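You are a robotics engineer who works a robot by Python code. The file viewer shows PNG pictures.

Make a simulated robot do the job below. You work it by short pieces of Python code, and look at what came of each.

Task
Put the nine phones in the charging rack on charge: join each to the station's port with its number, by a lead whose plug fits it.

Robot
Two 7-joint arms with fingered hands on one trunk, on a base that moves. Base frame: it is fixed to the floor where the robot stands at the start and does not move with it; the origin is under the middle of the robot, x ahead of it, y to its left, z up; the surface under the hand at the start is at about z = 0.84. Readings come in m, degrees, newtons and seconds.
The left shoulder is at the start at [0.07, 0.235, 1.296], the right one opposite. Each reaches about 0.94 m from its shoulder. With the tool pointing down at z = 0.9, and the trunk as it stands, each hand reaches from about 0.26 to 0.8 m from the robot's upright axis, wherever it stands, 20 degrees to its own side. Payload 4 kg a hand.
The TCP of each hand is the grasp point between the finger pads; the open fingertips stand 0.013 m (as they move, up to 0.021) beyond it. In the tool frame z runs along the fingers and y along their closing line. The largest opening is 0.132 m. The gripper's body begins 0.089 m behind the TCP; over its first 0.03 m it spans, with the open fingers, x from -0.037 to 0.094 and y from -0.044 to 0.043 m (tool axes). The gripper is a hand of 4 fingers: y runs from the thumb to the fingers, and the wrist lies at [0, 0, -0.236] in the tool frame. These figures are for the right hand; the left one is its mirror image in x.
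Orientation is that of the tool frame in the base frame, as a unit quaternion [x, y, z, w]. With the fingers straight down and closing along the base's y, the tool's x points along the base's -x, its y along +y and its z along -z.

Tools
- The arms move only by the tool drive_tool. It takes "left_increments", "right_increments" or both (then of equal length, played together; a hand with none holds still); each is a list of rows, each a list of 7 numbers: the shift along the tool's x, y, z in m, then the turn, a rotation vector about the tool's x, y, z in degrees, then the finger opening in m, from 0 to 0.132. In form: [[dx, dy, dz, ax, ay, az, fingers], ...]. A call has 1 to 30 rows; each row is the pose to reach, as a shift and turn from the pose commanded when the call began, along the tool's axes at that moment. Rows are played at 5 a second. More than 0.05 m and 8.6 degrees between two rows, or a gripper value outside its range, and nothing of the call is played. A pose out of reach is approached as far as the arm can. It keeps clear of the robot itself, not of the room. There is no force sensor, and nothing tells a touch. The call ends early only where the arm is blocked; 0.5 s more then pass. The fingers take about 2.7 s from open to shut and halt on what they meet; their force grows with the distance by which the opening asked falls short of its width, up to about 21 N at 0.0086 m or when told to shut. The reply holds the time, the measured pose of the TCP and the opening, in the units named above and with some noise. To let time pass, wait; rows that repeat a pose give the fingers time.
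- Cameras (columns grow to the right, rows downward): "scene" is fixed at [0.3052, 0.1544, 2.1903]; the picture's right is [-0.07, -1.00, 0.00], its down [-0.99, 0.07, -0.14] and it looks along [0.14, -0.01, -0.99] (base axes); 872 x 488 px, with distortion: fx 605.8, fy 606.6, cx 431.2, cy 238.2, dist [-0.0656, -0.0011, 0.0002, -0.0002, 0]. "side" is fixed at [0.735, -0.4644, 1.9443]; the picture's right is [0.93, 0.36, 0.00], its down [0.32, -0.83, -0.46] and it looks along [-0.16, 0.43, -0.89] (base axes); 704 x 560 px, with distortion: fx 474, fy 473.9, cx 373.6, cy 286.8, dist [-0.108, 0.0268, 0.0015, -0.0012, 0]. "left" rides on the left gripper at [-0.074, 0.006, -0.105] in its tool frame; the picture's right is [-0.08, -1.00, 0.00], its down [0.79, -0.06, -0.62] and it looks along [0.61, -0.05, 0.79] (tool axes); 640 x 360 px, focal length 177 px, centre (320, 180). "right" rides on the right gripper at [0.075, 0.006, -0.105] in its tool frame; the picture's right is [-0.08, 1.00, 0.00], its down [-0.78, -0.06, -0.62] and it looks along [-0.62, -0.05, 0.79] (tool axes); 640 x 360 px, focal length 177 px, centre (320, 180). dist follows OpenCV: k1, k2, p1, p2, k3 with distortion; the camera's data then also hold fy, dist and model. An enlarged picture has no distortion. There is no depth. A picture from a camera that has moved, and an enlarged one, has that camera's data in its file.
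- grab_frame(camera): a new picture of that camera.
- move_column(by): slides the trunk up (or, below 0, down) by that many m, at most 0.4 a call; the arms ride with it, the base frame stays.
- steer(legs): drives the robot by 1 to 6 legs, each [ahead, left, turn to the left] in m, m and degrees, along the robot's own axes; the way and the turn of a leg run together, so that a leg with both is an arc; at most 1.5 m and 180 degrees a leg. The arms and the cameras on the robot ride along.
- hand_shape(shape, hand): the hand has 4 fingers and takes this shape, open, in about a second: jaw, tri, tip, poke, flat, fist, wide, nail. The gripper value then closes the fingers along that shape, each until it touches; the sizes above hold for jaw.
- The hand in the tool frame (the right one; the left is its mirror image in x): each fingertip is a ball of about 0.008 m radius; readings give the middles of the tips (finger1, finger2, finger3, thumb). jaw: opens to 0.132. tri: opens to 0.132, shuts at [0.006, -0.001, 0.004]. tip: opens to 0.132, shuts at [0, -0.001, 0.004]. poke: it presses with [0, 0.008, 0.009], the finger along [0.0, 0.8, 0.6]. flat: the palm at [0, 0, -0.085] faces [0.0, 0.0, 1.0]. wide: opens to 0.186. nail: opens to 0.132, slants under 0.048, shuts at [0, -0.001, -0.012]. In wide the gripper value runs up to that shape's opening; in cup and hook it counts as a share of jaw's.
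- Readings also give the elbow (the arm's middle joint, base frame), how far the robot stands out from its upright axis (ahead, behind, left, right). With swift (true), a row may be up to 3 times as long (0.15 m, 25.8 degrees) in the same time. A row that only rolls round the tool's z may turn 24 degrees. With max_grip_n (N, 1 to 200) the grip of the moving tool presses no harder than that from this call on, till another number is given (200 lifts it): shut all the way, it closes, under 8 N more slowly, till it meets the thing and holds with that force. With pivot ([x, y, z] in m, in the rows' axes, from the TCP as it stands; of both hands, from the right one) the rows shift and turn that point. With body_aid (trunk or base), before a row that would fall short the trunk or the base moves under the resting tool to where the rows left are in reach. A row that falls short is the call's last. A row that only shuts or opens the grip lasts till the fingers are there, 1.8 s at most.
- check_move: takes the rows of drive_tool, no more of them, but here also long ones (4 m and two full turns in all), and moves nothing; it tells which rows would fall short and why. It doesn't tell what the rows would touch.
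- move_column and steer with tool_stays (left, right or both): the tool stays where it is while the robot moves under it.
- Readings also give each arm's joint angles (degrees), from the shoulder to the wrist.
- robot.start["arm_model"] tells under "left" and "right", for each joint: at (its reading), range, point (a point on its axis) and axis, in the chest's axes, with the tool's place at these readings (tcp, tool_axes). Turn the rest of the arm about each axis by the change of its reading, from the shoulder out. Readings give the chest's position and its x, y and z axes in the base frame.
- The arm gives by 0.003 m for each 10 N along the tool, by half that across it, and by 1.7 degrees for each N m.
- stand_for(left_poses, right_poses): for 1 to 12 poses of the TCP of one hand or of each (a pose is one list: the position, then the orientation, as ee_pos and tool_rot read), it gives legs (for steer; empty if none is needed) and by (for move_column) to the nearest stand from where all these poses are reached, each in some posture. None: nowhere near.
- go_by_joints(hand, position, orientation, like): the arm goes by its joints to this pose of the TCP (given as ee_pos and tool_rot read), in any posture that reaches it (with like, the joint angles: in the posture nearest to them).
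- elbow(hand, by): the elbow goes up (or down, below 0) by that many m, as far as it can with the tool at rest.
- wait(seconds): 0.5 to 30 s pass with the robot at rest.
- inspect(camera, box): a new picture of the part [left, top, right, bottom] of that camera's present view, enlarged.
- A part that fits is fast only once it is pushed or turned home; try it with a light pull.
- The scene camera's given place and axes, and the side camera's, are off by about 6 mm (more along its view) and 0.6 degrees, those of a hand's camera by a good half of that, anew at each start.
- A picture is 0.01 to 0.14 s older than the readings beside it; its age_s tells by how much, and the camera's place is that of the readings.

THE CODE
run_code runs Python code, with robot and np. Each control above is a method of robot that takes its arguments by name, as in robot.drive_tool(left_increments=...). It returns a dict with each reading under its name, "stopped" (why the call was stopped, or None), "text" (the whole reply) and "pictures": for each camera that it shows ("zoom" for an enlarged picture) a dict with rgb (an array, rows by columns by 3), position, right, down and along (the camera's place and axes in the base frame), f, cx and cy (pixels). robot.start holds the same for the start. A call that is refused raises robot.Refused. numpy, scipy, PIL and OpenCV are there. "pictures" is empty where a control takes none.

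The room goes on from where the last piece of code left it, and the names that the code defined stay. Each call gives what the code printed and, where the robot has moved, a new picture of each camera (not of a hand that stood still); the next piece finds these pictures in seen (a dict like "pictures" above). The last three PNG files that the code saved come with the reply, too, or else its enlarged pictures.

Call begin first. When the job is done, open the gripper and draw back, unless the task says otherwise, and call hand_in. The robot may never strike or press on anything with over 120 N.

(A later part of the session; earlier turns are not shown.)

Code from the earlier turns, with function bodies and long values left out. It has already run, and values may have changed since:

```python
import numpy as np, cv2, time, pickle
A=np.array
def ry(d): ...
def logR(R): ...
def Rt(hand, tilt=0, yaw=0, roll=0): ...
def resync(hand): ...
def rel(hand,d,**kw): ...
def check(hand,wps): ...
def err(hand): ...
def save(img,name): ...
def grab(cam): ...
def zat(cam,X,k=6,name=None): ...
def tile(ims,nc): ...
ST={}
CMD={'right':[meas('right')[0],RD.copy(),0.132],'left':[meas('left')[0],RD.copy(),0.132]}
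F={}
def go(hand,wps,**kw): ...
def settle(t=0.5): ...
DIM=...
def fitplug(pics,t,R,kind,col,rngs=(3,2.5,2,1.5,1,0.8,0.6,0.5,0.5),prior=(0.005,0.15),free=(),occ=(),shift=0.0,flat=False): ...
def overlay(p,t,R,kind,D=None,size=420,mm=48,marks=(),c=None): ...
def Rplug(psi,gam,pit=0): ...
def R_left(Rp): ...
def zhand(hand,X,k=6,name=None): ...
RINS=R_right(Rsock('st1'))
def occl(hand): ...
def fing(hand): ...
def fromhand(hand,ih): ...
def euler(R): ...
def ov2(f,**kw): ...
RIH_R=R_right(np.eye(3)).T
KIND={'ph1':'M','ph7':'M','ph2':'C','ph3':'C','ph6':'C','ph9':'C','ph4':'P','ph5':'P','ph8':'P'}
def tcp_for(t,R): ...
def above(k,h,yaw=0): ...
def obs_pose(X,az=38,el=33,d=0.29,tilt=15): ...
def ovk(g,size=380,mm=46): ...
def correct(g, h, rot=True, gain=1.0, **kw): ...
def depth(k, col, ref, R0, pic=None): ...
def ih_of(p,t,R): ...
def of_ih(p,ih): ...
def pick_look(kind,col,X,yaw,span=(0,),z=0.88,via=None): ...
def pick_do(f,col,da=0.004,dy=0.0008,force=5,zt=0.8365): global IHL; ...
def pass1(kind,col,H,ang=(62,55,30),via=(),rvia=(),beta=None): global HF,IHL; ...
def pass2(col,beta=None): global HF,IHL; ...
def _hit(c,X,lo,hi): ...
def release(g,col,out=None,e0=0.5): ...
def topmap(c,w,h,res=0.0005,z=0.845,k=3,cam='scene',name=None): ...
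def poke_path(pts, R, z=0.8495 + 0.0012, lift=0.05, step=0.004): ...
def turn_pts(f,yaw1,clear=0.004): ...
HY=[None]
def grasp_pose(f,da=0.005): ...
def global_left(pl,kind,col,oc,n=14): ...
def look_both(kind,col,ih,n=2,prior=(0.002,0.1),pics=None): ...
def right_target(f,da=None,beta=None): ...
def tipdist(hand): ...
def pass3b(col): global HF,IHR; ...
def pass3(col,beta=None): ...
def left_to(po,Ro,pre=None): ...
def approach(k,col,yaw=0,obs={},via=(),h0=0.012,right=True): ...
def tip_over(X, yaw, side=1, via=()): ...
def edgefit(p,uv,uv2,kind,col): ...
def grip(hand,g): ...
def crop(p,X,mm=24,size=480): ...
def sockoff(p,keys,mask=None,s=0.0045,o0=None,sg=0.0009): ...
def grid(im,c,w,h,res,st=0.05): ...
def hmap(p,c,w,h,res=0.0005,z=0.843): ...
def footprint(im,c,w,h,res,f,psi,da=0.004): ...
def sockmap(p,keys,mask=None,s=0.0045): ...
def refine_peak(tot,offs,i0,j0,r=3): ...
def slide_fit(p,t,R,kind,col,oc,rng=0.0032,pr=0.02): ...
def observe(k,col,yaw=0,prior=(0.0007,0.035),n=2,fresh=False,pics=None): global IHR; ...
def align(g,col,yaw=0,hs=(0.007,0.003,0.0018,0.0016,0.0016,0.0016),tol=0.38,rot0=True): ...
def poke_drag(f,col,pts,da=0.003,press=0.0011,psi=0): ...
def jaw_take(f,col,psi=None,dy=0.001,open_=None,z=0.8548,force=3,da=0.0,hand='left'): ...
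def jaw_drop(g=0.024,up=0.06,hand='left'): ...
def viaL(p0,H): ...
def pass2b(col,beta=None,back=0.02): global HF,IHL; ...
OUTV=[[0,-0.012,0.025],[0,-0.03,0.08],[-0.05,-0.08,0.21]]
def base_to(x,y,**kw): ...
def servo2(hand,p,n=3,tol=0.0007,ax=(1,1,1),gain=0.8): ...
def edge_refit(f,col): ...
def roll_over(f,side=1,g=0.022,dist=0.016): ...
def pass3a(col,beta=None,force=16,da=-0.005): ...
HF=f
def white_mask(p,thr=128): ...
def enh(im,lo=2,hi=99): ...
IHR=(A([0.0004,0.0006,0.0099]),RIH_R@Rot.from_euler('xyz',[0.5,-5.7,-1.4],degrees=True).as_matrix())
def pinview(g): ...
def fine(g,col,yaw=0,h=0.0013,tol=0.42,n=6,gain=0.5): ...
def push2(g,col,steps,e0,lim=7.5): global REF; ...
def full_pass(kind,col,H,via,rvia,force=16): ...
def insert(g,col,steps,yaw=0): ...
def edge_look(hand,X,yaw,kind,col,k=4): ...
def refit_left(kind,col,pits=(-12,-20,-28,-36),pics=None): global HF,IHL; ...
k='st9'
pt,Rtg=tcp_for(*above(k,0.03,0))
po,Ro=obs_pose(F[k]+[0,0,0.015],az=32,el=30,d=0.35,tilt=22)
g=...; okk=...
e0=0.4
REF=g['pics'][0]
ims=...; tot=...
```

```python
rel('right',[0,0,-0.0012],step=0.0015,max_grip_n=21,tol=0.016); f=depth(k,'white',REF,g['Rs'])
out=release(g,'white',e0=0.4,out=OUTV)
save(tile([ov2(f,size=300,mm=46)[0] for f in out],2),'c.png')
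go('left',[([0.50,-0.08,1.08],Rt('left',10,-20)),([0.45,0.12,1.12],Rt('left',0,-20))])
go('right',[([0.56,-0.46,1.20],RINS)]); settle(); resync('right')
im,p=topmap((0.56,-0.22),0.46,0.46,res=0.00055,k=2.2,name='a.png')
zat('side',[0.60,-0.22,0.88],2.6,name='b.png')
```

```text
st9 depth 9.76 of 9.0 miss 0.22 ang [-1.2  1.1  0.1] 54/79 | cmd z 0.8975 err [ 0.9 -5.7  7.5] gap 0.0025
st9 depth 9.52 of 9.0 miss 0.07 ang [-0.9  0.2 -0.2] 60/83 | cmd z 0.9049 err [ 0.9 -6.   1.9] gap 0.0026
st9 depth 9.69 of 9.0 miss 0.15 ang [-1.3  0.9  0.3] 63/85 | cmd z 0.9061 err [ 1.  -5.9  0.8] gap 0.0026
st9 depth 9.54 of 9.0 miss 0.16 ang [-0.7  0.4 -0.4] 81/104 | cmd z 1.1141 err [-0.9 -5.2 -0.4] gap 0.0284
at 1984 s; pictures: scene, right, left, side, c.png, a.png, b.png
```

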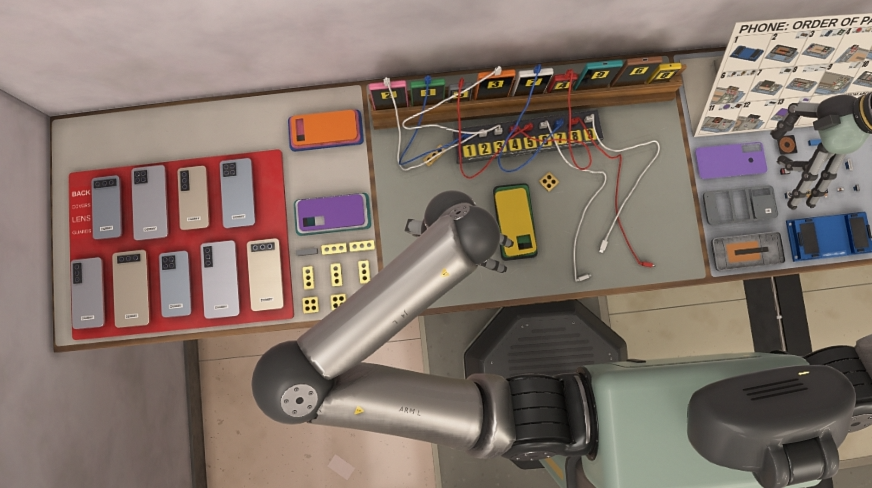

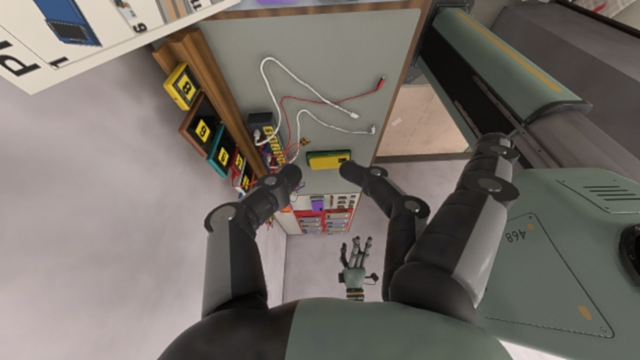

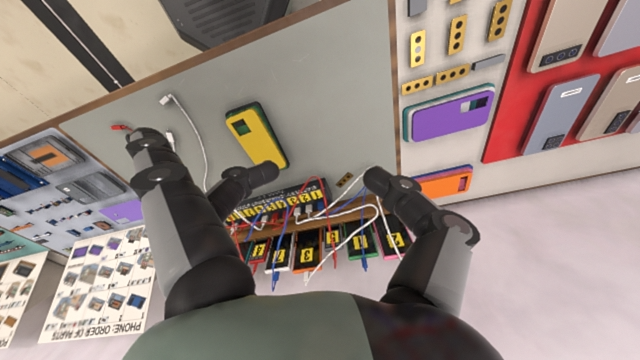

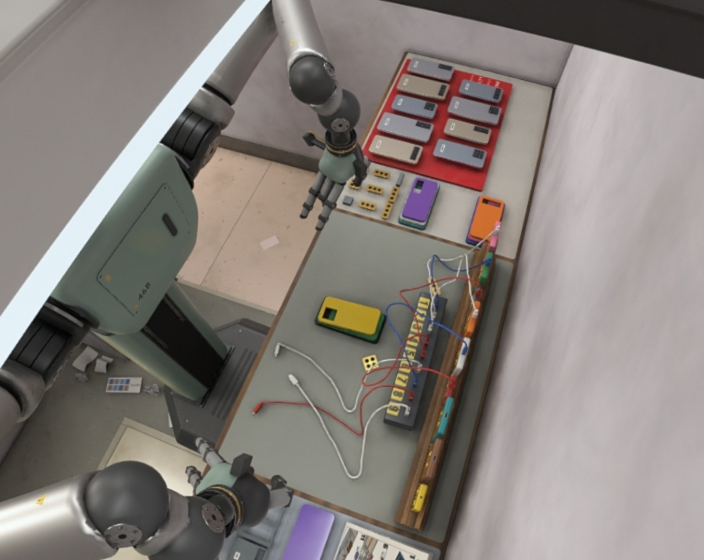

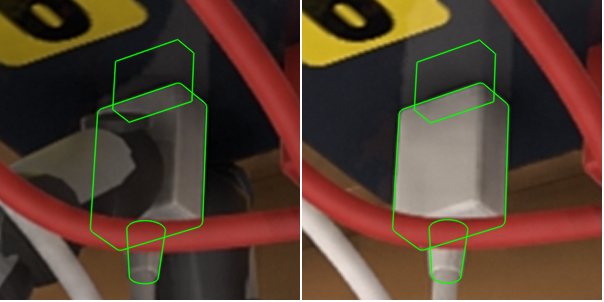

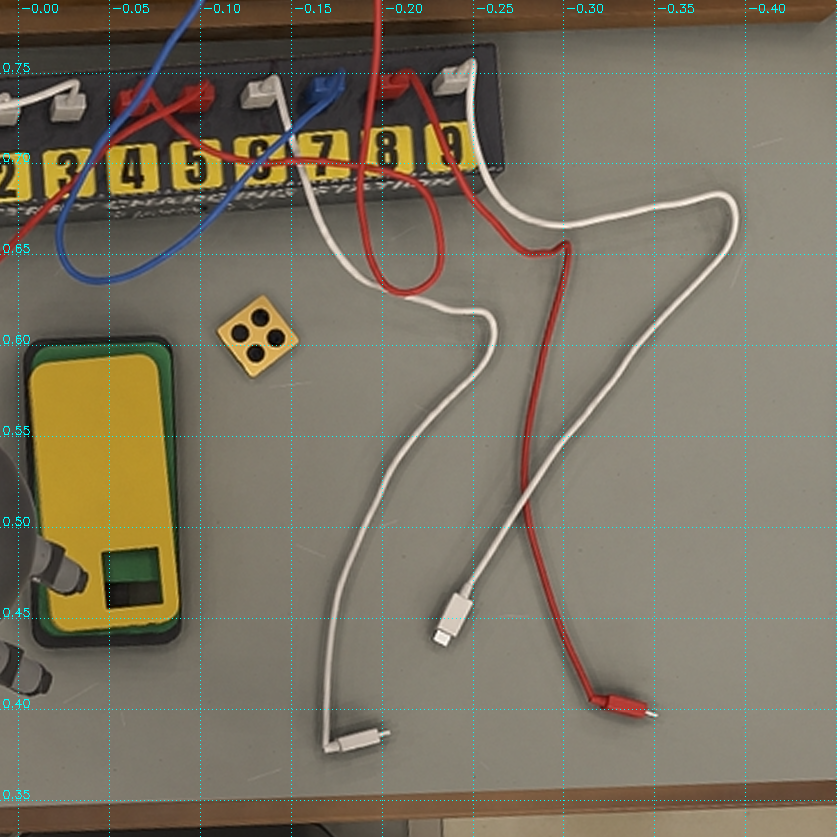

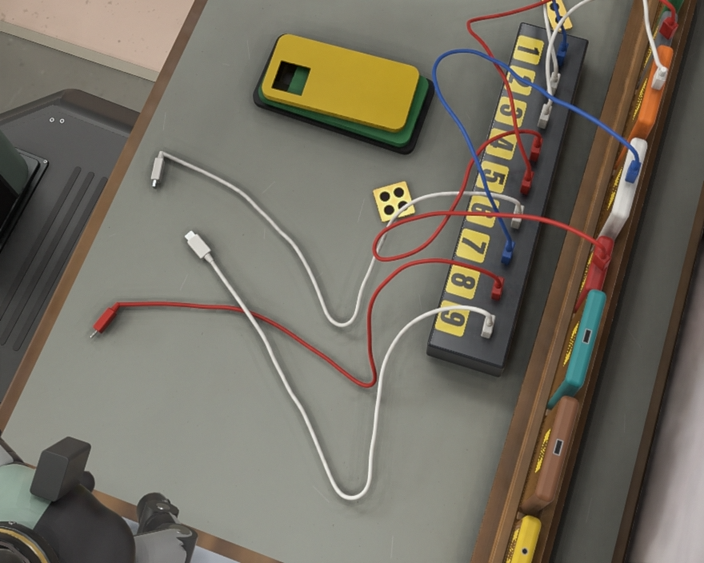

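```python
go('right',[([0.52,-0.44,1.18],RINS,0.024)])
base_to(0.09,-0.25)
grip('left',0.022); HY[0]=None
f=pick_look('C','white',[0.452,-0.239],154,span=(-5,0,5),via=[([0.44,-0.15,1.06],Rt('left',0,-20))])
c=(0.43,-0.27); im0=hmap(grab('left'),c,0.24,0.16,0.0004)
ims=[overlay(f['pics'][0],f['t'],f['R'],'C',size=400)]
for psi in(-22,-26,-30): ims.append(footprint(im0.copy(),c,0.24,0.16,0.0004,f,psi))
save(tile(ims,2),'a.png'); print(ST['r']['chest axes'][2])
```

```text
base [ 0.0926 -0.2535 -0.1   ] 1
plug [ 0.4512 -0.2379  0.8451] 153.0 good 93/96 rms 0.07 sd [0.12 0.05 0.24 0.17 0.17 0.17]
[0.0084, 0.0028, 1.0]
at 1995 s; pictures: scene, right, left, side, a.png
```

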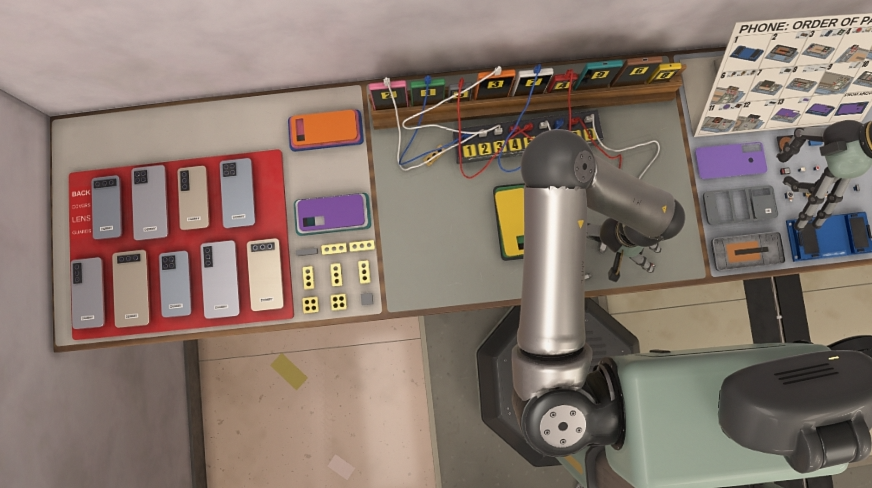

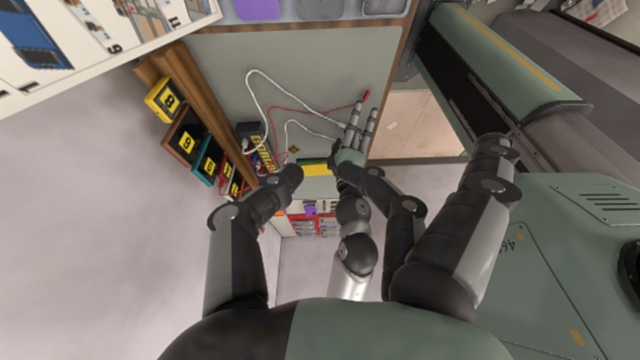

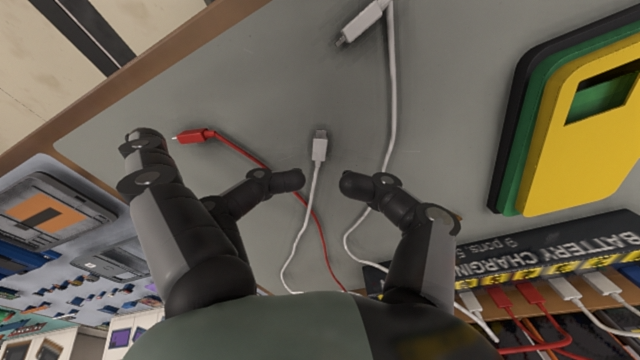

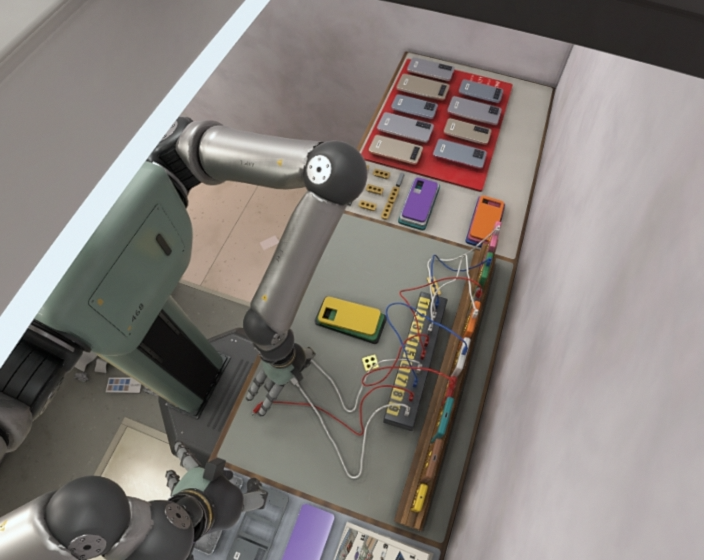

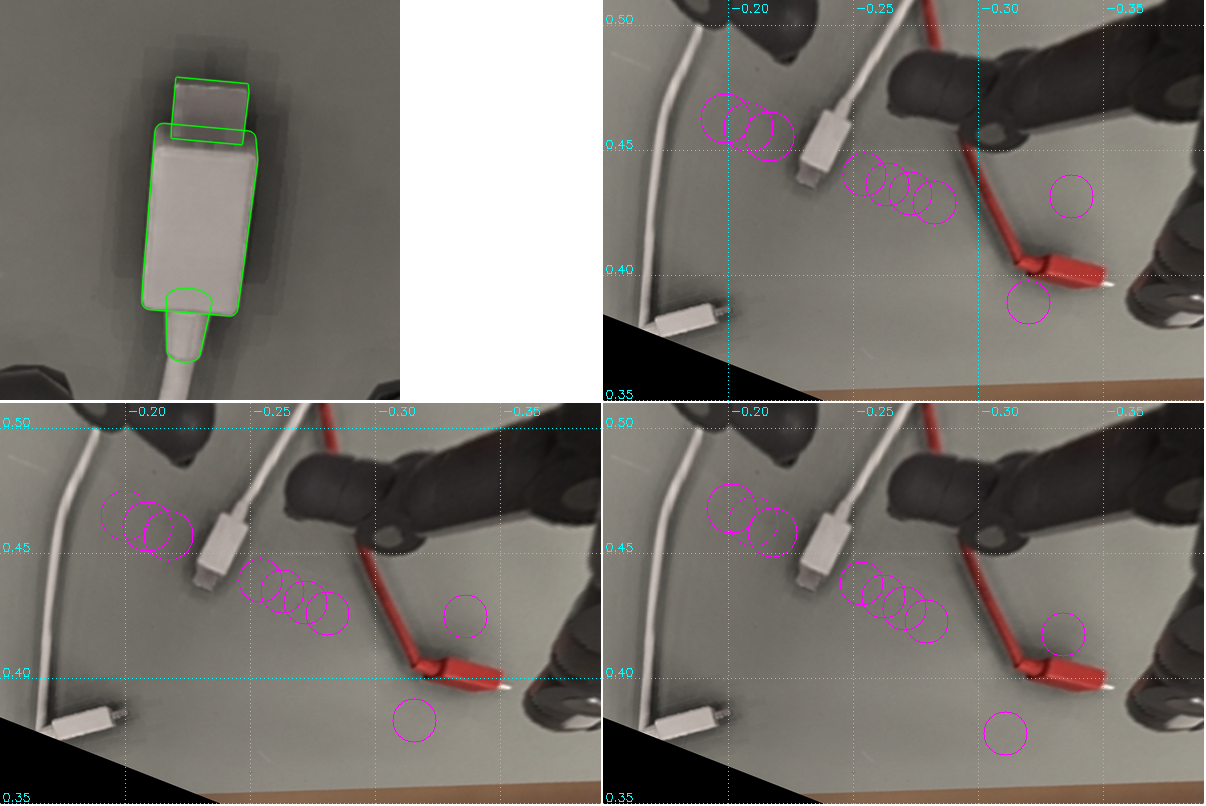

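```python
HY[0]=-26
ims=pick_do(f,'white',zt=0.836); HY[0]=None; save(tile(ims,2),'a.png')
H=A([0.60,-0.20,1.15]); via=viaL(CMD['left'][0],H); print(check('left',via+[(H,R_left(Rplug(62,55,30)))]))
```

```text
fine [-0.0661  0.6783] good 94/94 rms 0.06 sd [0.13 0.06 0.22 0.17 0.16 0.17] zerr -0.1
pos [0.446, -0.2374, 0.8369] f2 [0.0001, 0.0192, -0.0112] th [-0.0004, -0.0213, -0.0134] gap 0.0232
pos [0.448, -0.2379, 0.8531] f2 [-0.0001, 0.0104, -0.0116] th [0.0001, -0.0145, -0.0128] gap 0.0095
in hand [ 4.6842 -1.7884 -9.0306] [ 0.3  1.5 -3.8] good 66/70 rms 0.05 sd [0.48 0.2  0.63 1.08 0.88 0.24]
every row is in reach
left fingertips at the last pose, as now bent (base frame): [[0.554, -0.191, 1.08], [0.587, -0.194, 1.149], [0.533, -0.226, 1.101], [0.604, -0.191, 1.167]]
at 2001 s; pictures: scene, left, side, a.png
```

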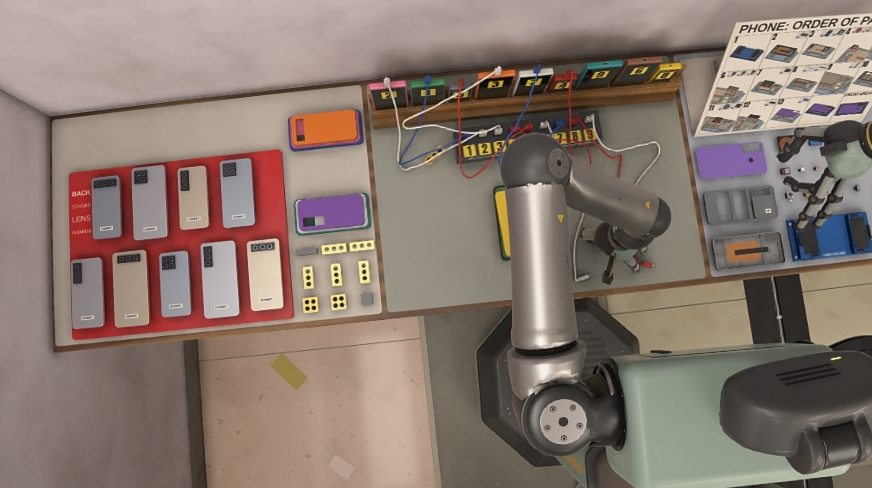

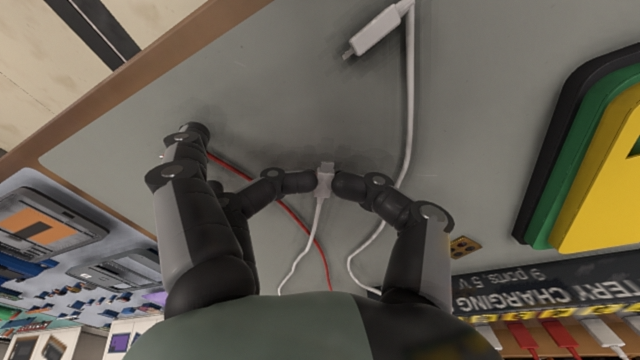

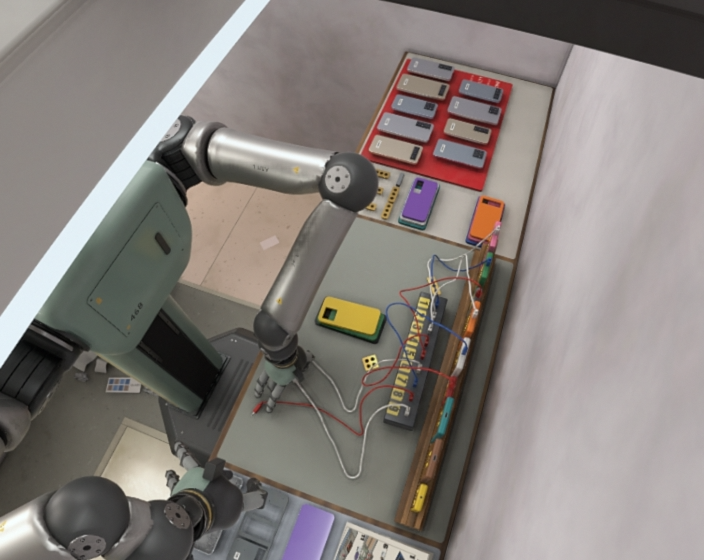

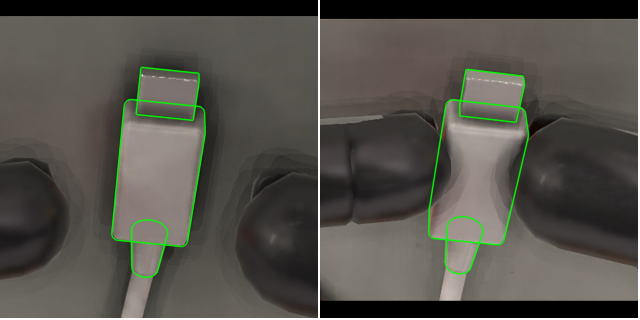

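```python
def full_pass2(kind,col,H,via,rvia,force=16):
    ims=pass1(kind,col,H,via=via,rvia=rvia)
    if HF['good']<0.6*HF['n']: ims=refit_left(kind,col,pits=(0,-10,-20,-30))
    ims=pass2(col)
    for i in range(3):
        if HF['good']<0.66*HF['n']: ims=refit_left(kind,col,pits=(-4,-12,-20,-28,-36))
        pc,Rc_=right_target(HF); a_=np.linalg.norm(np.degrees(logR(CMD['right'][1].T@Rc_)))
        if HF['good']<0.6*HF['n']: break
        if a_<7:
            pass3a(col,force=force); ims+=pass3b(col); return ims,HF['good']>0.55*HF['n']
        if i<2: ims,a_=pass2b(col)
    print('held back'); return ims,False
via[0]=(via[0][0],Rt('left',0,-28))
ims,okp=full_pass2('C','white',H,via,[(H+[-0.03,-0.24,0.05],RINS)],force=16); print(okp); save(tile(ims,2),'a.png')
```

```text
pos [0.6011, -0.2008, 1.1495] f2 [-0.0001, 0.0104, -0.0116] th [0.0001, -0.0145, -0.0128] gap 0.0089
good 73/110 rms 0.09 sd [0.58 0.71 0.69 0.56 0.32 0.47] [ 3.6639 -0.544  -8.5137] [ 7.8 -8.5 -4. ] [ 0.4359 -0.7865 -0.1652]
good 82/124 rms 0.09 sd [0.58 0.71 0.62 0.64 0.34 0.32] [ 4.8509 -2.0079 -5.0438] [  3.4 -12.1  -2.4] [-0.5894 -0.5805  0.426 ]
to go [ 2.5128  2.6217 21.594 ] [ 1.5358 -1.9319 -5.2396]
left over [-0.8941 -1.1475  0.7822]
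pos [0.5985, -0.2097, 1.1589] f2 [-0.0003, 0.0089, 0.0037] th [0.0002, -0.0111, 0.0033] gap 0.004
pos [0.5986, -0.2098, 1.1591] f2 [-0.0003, 0.0089, 0.0037] th [-0.0001, -0.0096, 0.0027] gap 0.0039
right holds good 106/126 rms 0.07 sd [0.74 0.95 0.83 0.63 0.3  0.31] [ 0.6884 -0.7593 10.7206] [ 2.9 -4.4 -0.1]
True
at 2025 s; pictures: scene, right, left, side, a.png
```

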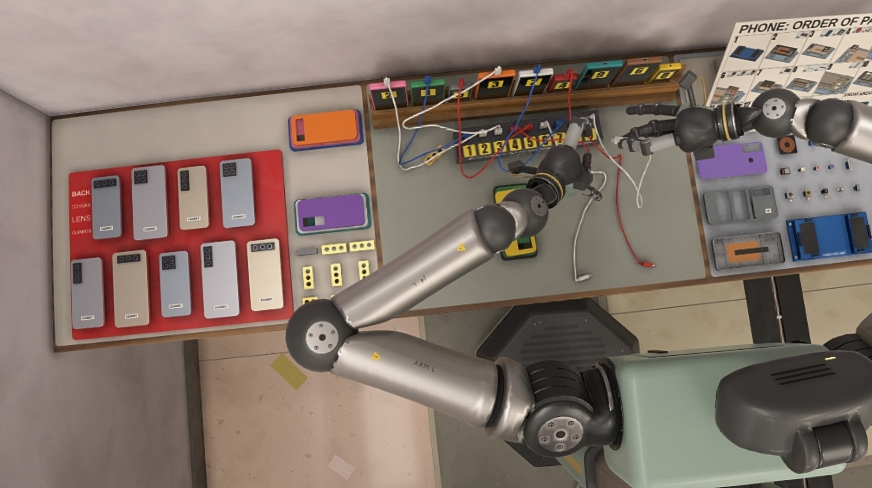

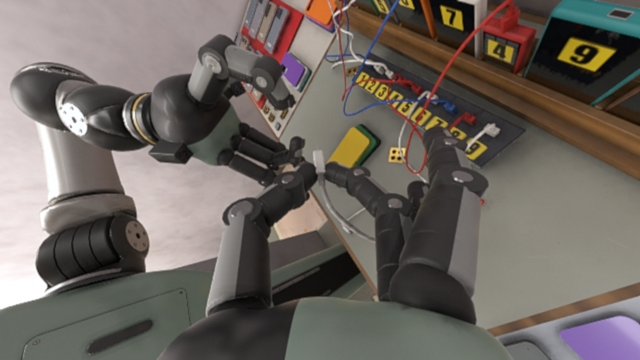

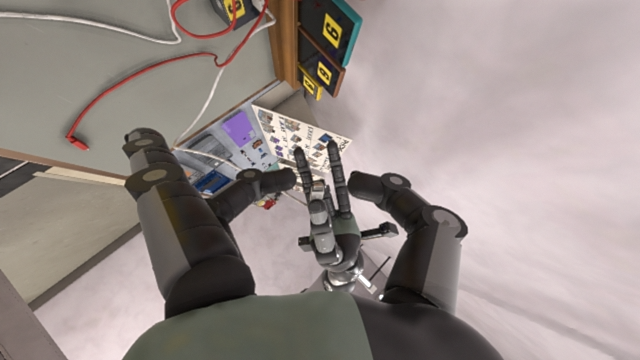

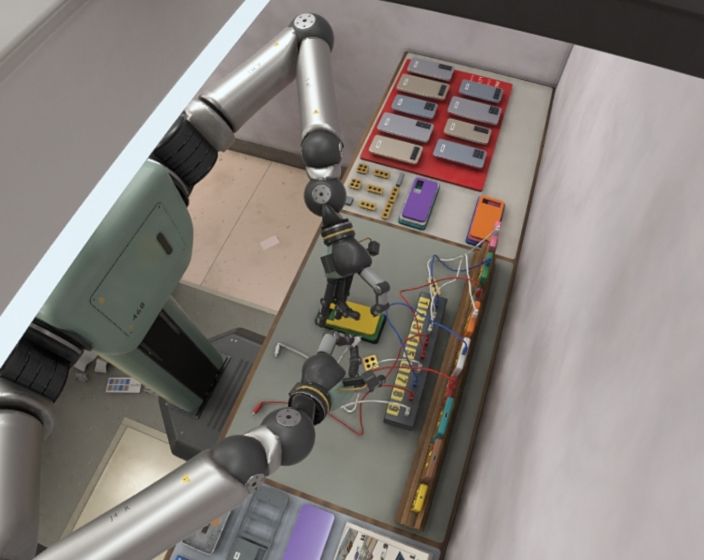

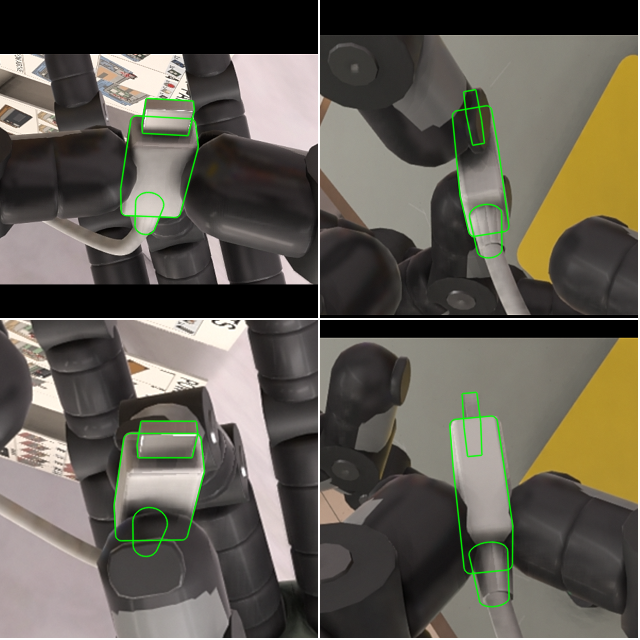

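```python
go('left',[(CMD['left'][0]+[-0.01,0.03,0],None,0.06)])
base_to(0.10,-0.22,tool_stays='right'); print(ST['r']['chest axes'][2])
k='ph9'; pt,Rtg=tcp_for(*above(k,0.03,0)); print(pt)
go('right',[([0.68,-0.25,1.16],Rtg),([pt[0]-0.03,pt[1],1.13],Rtg),(pt+[0,0,0.02],Rtg),(pt,Rtg)],step=0.014,astep=5); print(fing('right'))
po,Ro=obs_pose(F[k]+[0,0,0.015],az=42,el=31,d=0.31,tilt=20); print(po)
left_to(po,Ro); rel('right',[0,0,-0.018],step=0.009); settle()
g=observe(k,'white',0,prior=(0.002,0.15),n=5); save(tile(ovk(g,size=400,mm=50),2),'a.png')
```

```text
base [ 0.099  -0.2164 -0.4   ] 0
[0.0029, 0.0004, 1.0]
[ 0.803  -0.2356  1.0836]
pos [0.8043, -0.2335, 1.0854] f2 [-0.0003, 0.0089, 0.0037] th [-0.0001, -0.0096, 0.0027] gap 0.0039
[ 0.6876 -0.1209  1.127 ]
ph9 h 14.16 w 0.69 n 6.02 | ang [ 0.3 -2.4 -1.8] | 91/167 ray 0.49 sock [0.57 0.82] off [-0.8 -1.1] [-2.4  1.8] | ih [ 1.6 -1.4  9.3] [ 3.1 -5.7 -1.7] | err [2.  1.7 1.8]
at 2044 s; pictures: scene, right, left, side, a.png
```

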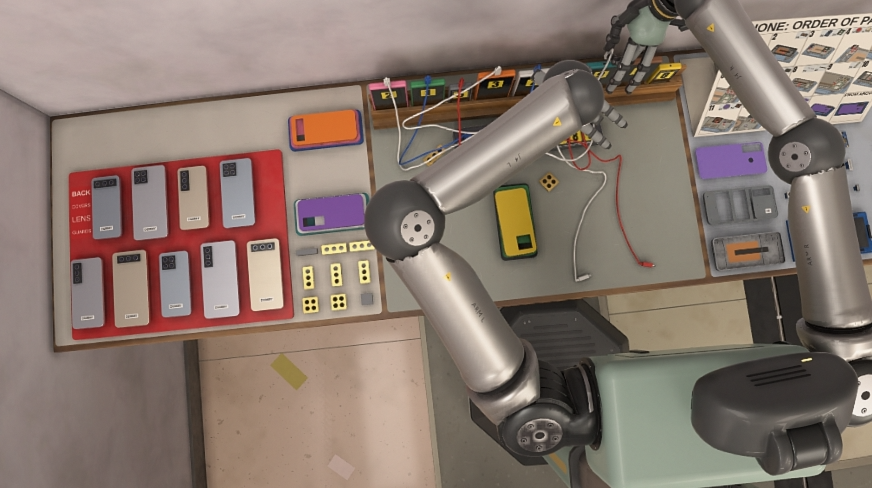

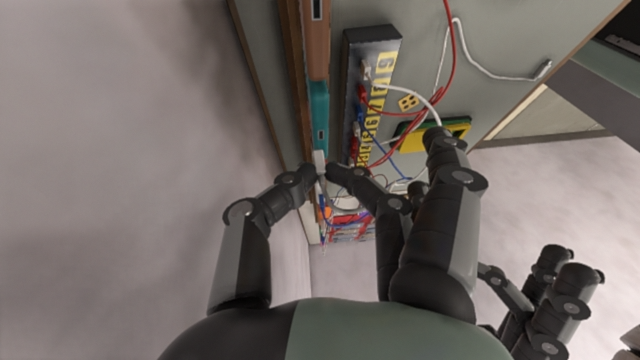

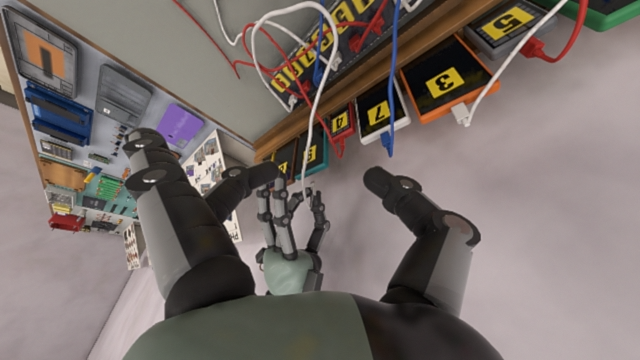

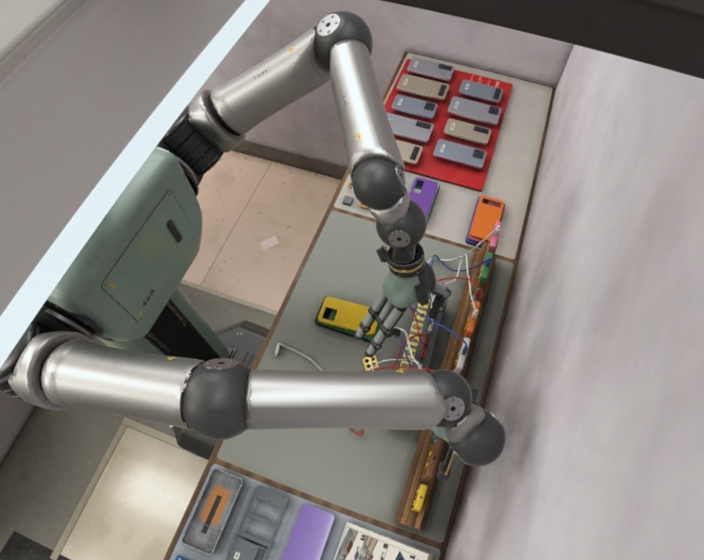

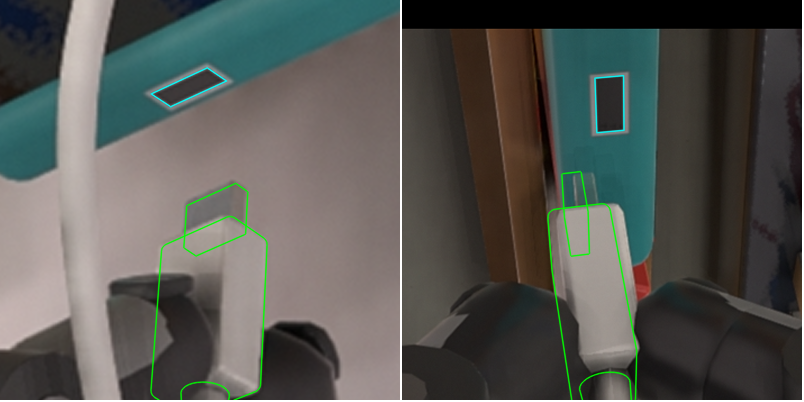

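```python
def refit_right(k,col,pics=None):
    global IHR
    kind=KIND[k]; t,R=fromhand('right',IHR); mid=(t-R[:,0]*0.011+F[k])/2
    pics=pics or [zhand('left',mid,6),zhand('right',mid,6 if t[2]-F[k][2]<0.036 else 4.5)]; oc=occl('right'); res=[]
    for dy in(-0.0015,0,0.0015,0.003):
        for r in(-4,0,4):
            t,R=of_ih(pics[1],(IHR[0]+[0,dy,0],IHR[1]@ry(r)))
            f=fitplug(pics,t,R,kind,col,occ=oc,shift=0.001,prior=(0.002,0.12),rngs=(1.5,1.2,1,0.8,0.6,0.5,0.5)); res.append(f)
    res.sort(key=lambda f:-f['good']/f['n']); print([(f['good'],f['n']) for f in res])
    f=res[0]; IHR=ih_of(pics[1],f['t']+f['sh'][1],f['R']); print(IHR[0]*1000,euler(RIH_R.T@IHR[1])); f['pics']=pics; return f
f=refit_right(k,'white'); g=observe(k,'white',0); save(tile(ovk(g,size=400,mm=50),2),'a.png')
```

```text
[(116, 156), (115, 156), (115, 156), (114, 156), (108, 154), (108, 155), (108, 156), (111, 161), (111, 161), (111, 161), (83, 161), (82, 160)]
[ 1.9125 -0.0954  8.72  ] [ 5.2 -5.7 -2. ]
ph9 h 14.15 w 1.06 n 4.84 | ang [ 2.8 -1.4 -1.5] | 120/166 ray 0.03 sock [0.57 0.84] off [-0.8 -1.1] [-2.4  1.8] | ih [ 1.9 -0.1  8.7] [ 5.2 -5.7 -2. ] | err [2.  1.7 1.8]
at 2044 s; pictures: a.png
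```

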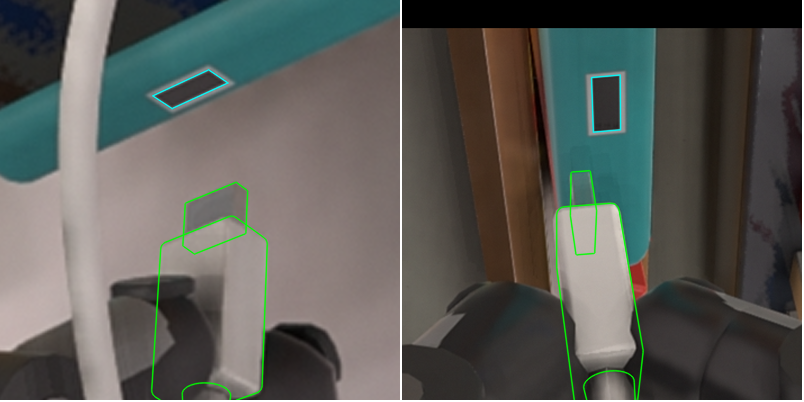

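```python
def stage(g,col,yaw=0):
    k=g['k']
    correct(g,0.008,step=0.004,gain=0.9); settle(); g=observe(k,col,yaw); ims=ovk(g,size=300,mm=44)
    if g['good']<0.5*g['n']: print('doubtful'); return g,False,ims
    correct(g,0.004,step=0.004,rot=abs(g['ang']).max()>2,gain=0.6); settle(); g=observe(k,col,yaw)
    g,okk=fine(g,col,yaw,h=0.0016,tol=0.4)
    if okk and -g['d'][0]>2.8:
        rel('right',[0,0,(g['d'][0]+1.9)/1000],step=0.002); settle(); g=observe(k,col,yaw); g,okk=fine(g,col,yaw,h=0.0016,tol=0.42)
    print(okk); ims+=ovk(g,size=300,mm=36)
    save(tile(ims,4),'a.png'); save(tile([crop(p,F[k]+[0,0,0.003],20,450) for p in g['pics']],2),'b.png')
    return g,okk,ims
g,okk,ims=stage(g,'white')
```

```text
ph9 h 7.67 w 0.72 n -0.52 | ang [0.2 0.6 0.4] | 106/174 ray 0.08 sock [0.54 0.7 ] off [-0.7 -1. ] [-1.9  0. ] | ih [ 2.  -0.1  8.6] [ 5.3 -5.5 -1.8] | err [-0.2  2.8  1.2]
ph9 h 4.01 w -0.34 n 0.15 | ang [-2.7  1.4  1.4] | 121/165 ray 0.13 sock [0.5  0.52] off [-0.7 -1.1] [-2.   1.2] | ih [ 2.  -0.3  8.6] [ 4.3 -5.  -1.2] | err [2.6 1.7 1.9]
ph9 h 2.23 w 0.16 n 0.18 | ang [-0.1  0.3  0.1] | 117/168 ray 0.06 sock [0.38 0.32] off [-0.7 -1. ] [-2.2  1. ] | ih [ 2.  -0.3  8.6] [ 4.6 -5.1 -1.3] | err [2.2 3.6 2.6]
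True
at 2047 s; pictures: scene, right, side, a.png, b.png
```

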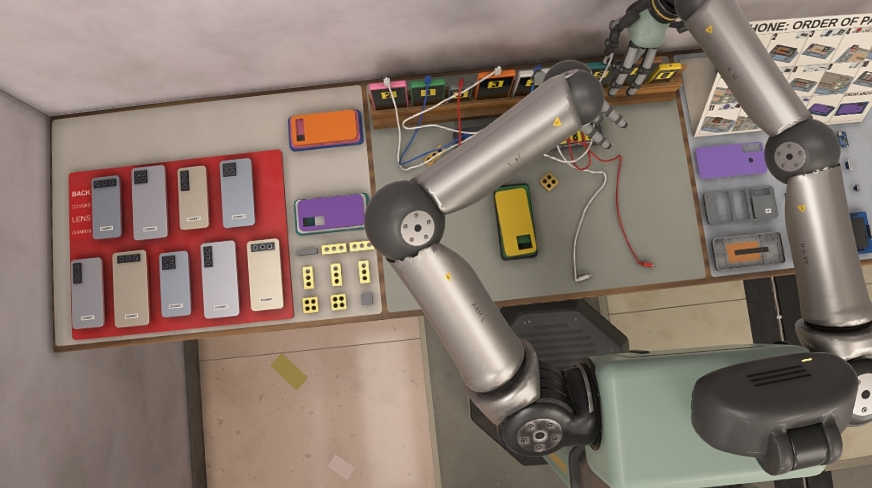

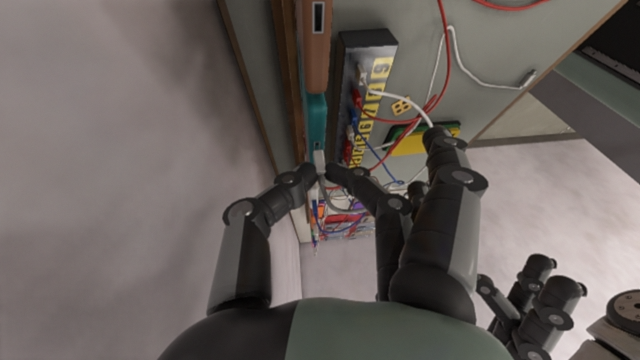

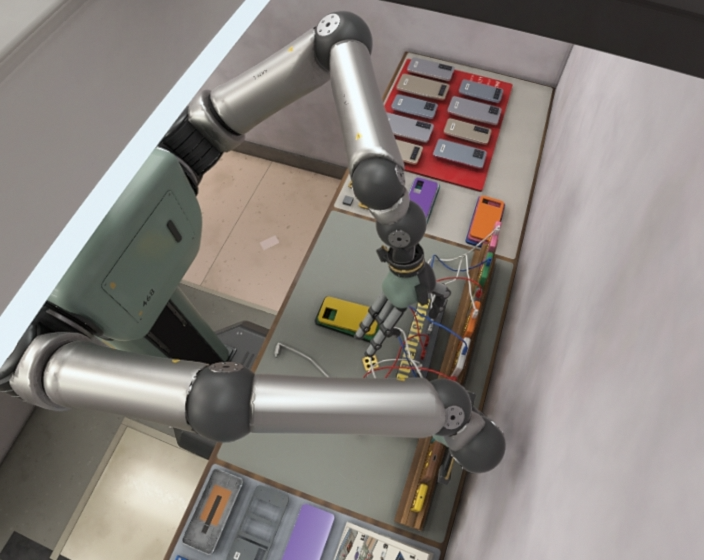

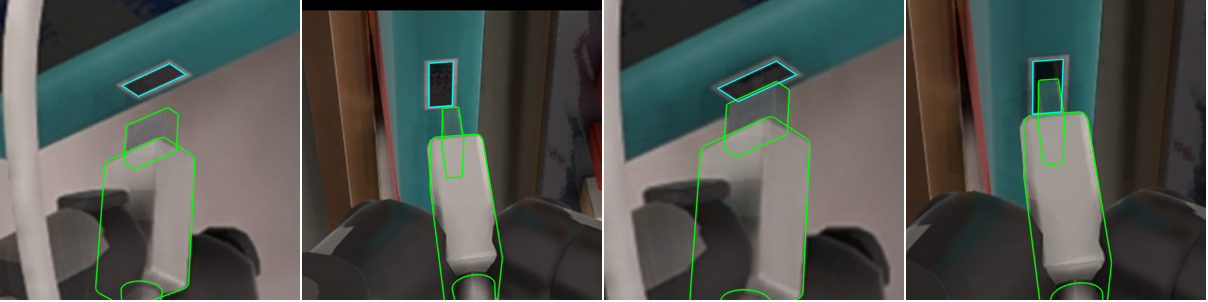

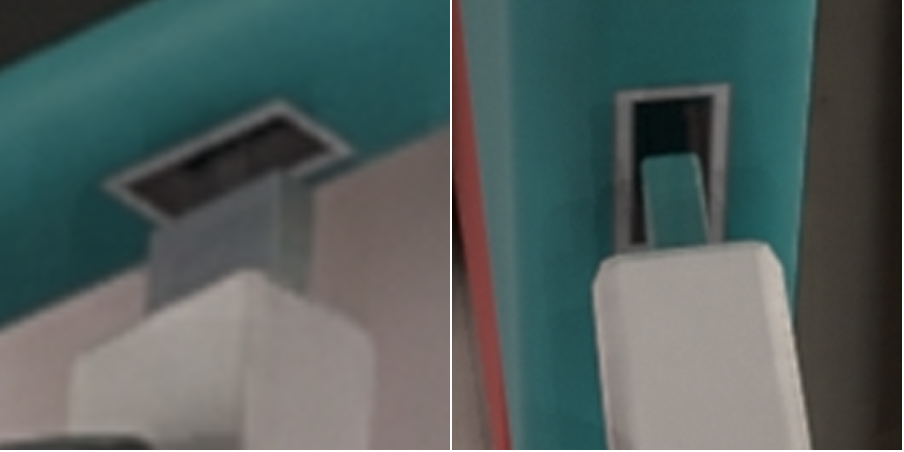

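```python
def press(g,col,steps,e0,first=(0,0),lim=7.5,seat=5.0):
    global REF
    k=g['k']; REF=g['pics'][0]; ims=[]; tot=0; Ls=DIM[KIND[k]]['Ls']
    for i,dz in enumerate(steps):
        rel('right',[first[0]*(i==0),first[1]*(i==0),-dz],step=0.0015,max_grip_n=21,tol=0.016); tot+=dz; f=depth(k,col,REF,g['Rs']); e=err('right')[0][2]-e0
        ims+=[ov2(f,size=200,mm=40)[0],crop(zhand('right',F[k],6),F[k]+[0,0,0.004],28,200)]
        if e>lim or (f['depth']>Ls-0.5 and e>seat) or (f['depth']<0.4 and tot>0.0065): break
    save(tile(ims,6),'a.png'); return f
e0=2.0; f=press(g,'white',[0.0035,0.0025,0.002,0.002,0.0015,0.0015,0.0015,0.001,0.001],e0,first=(-0.0002,0))
```

```text
ph9 depth 0.48 of 6.5 miss 0.95 ang [-0.3  0.9 -0.6] 51/70 | cmd z 1.0501 err [1.4 3.1 3.1] gap 0.0041
ph9 depth 1.68 of 6.5 miss 0.43 ang [-0.7  0.5  0.3] 51/70 | cmd z 1.0476 err [1.9 2.2 3.3] gap 0.0042
ph9 depth 2.56 of 6.5 miss 0.37 ang [-0.2  0.1  1.3] 50/68 | cmd z 1.0456 err [2.7 1.7 3.6] gap 0.0042
ph9 depth 3.48 of 6.5 miss 0.26 ang [-0.2 -0.3  1.8] 51/70 | cmd z 1.0436 err [1.7 1.8 5.1] gap 0.0043
ph9 depth 3.62 of 6.5 miss 0.07 ang [-0.1 -0.   2.1] 47/70 | cmd z 1.0421 err [2.9 2.4 5.5] gap 0.0044
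ph9 depth 6.55 of 6.5 miss 0.00 ang [-0.4  0.1  1.8] 59/68 | cmd z 1.0406 err [2.5 2.1 5.4] gap 0.0044
ph9 depth 6.95 of 6.5 miss 0.02 ang [-0.3  0.   1. ] 55/66 | cmd z 1.0391 err [2.3 2.2 6.6] gap 0.0044
ph9 depth 6.97 of 6.5 miss 0.22 ang [-0.8  0.1  1.1] 55/67 | cmd z 1.0381 err [2.2 2.4 7.4] gap 0.0044
at 2052 s; pictures: scene, right, side, a.png
```

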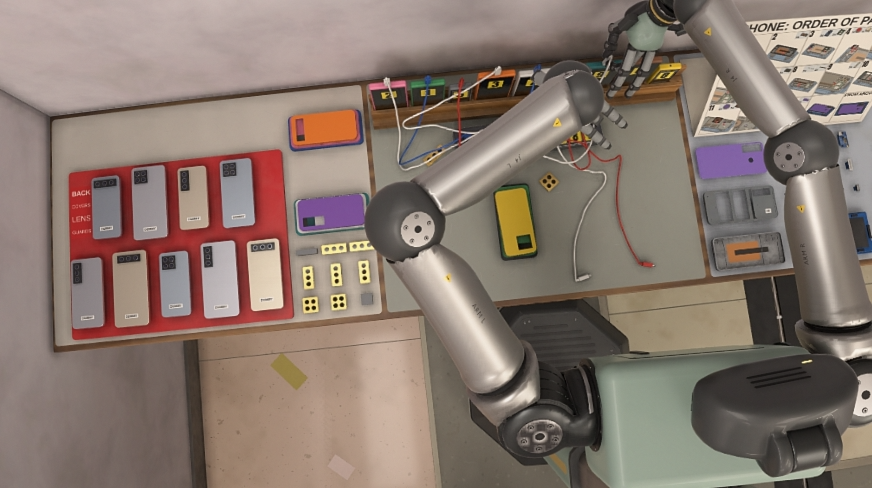

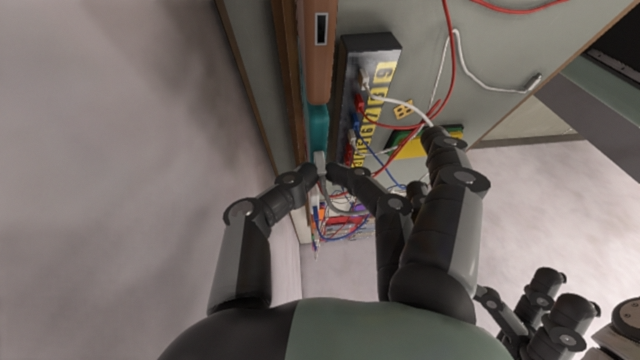

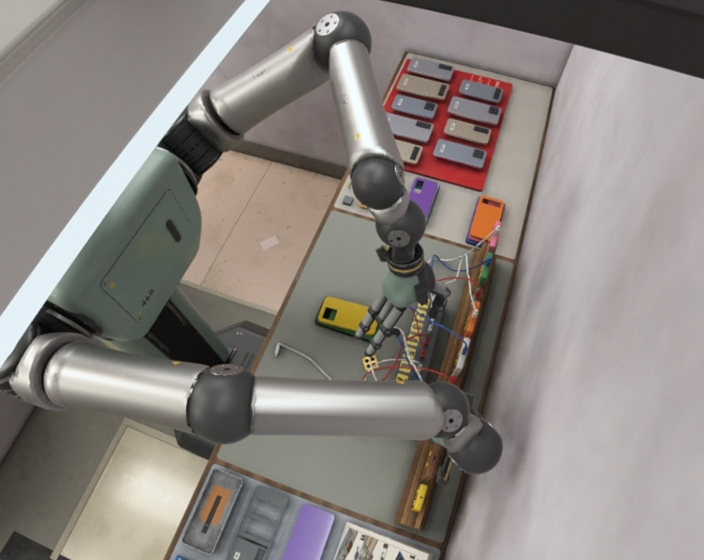

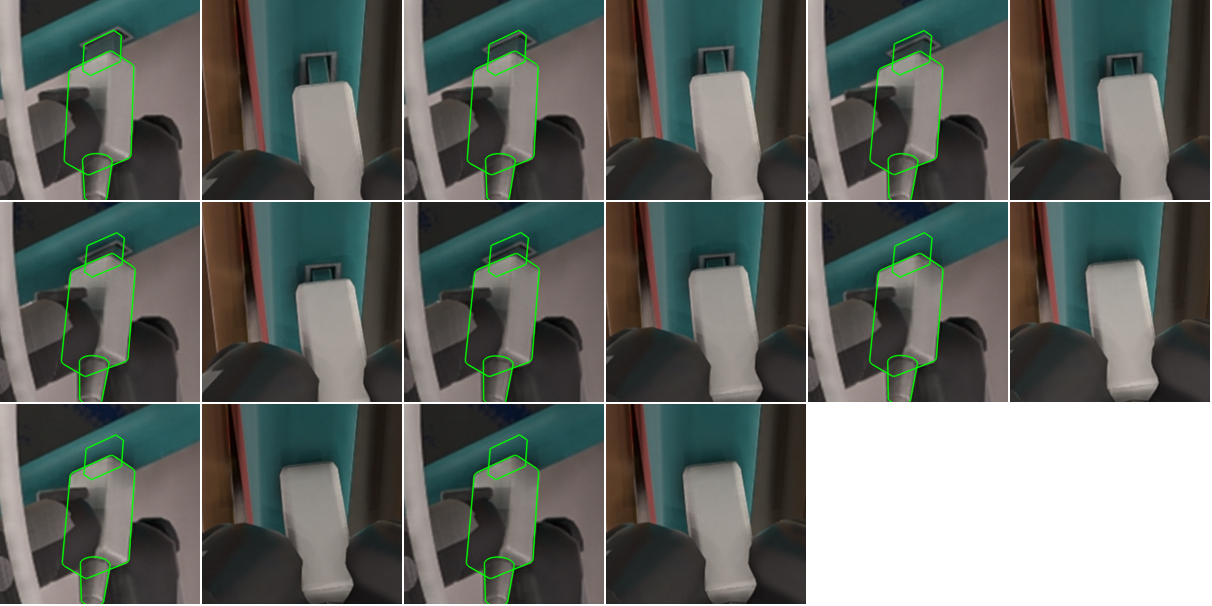

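```python
rel('right',[0,0,-0.001],step=0.0015,max_grip_n=21,tol=0.016); f=depth(k,'white',REF,g['Rs'])
out=release(g,'white',e0=2.0,out=[[0,-0.004,0.025],[-0.008,-0.025,0.085],[-0.09,-0.09,0.16]])
save(tile([ov2(f,size=300,mm=46)[0] for f in out],2),'c.png')
go('left',[([0.60,-0.03,1.17],Rt('left',10,-30)),([0.46,0.10,1.13],Rt('left',0,-20))])
go('right',[([0.56,-0.46,1.20],RINS)]); settle()
im,p=topmap((0.56,-0.22),0.46,0.46,res=0.00055,k=2.2,name='a.png')
zat('side',[0.62,-0.20,0.90],2.6,name='b.png')
```

```text
ph9 depth 7.08 of 6.5 miss 0.35 ang [-0.8  0.2  0.5] 54/66 | cmd z 1.0371 err [1.9 3.7 7.7] gap 0.0045
ph9 depth 6.95 of 6.5 miss 0.70 ang [-0.8  0.1 -0.1] 49/68 | cmd z 1.0431 err [2.6 2.8 2.6] gap 0.0044
ph9 depth 7.39 of 6.5 miss 0.79 ang [-0.7 -0.  -0.2] 53/69 | cmd z 1.0443 err [1.1 2.2 1.4] gap 0.0044
ph9 depth 7.52 of 6.5 miss 0.91 ang [-1.3  0.3  0.5] 67/84 | cmd z 1.2023 err [0.1 1.7 0.6] gap 0.0292
at 2068 s; pictures: scene, right, left, side, c.png, a.png, b.png
```

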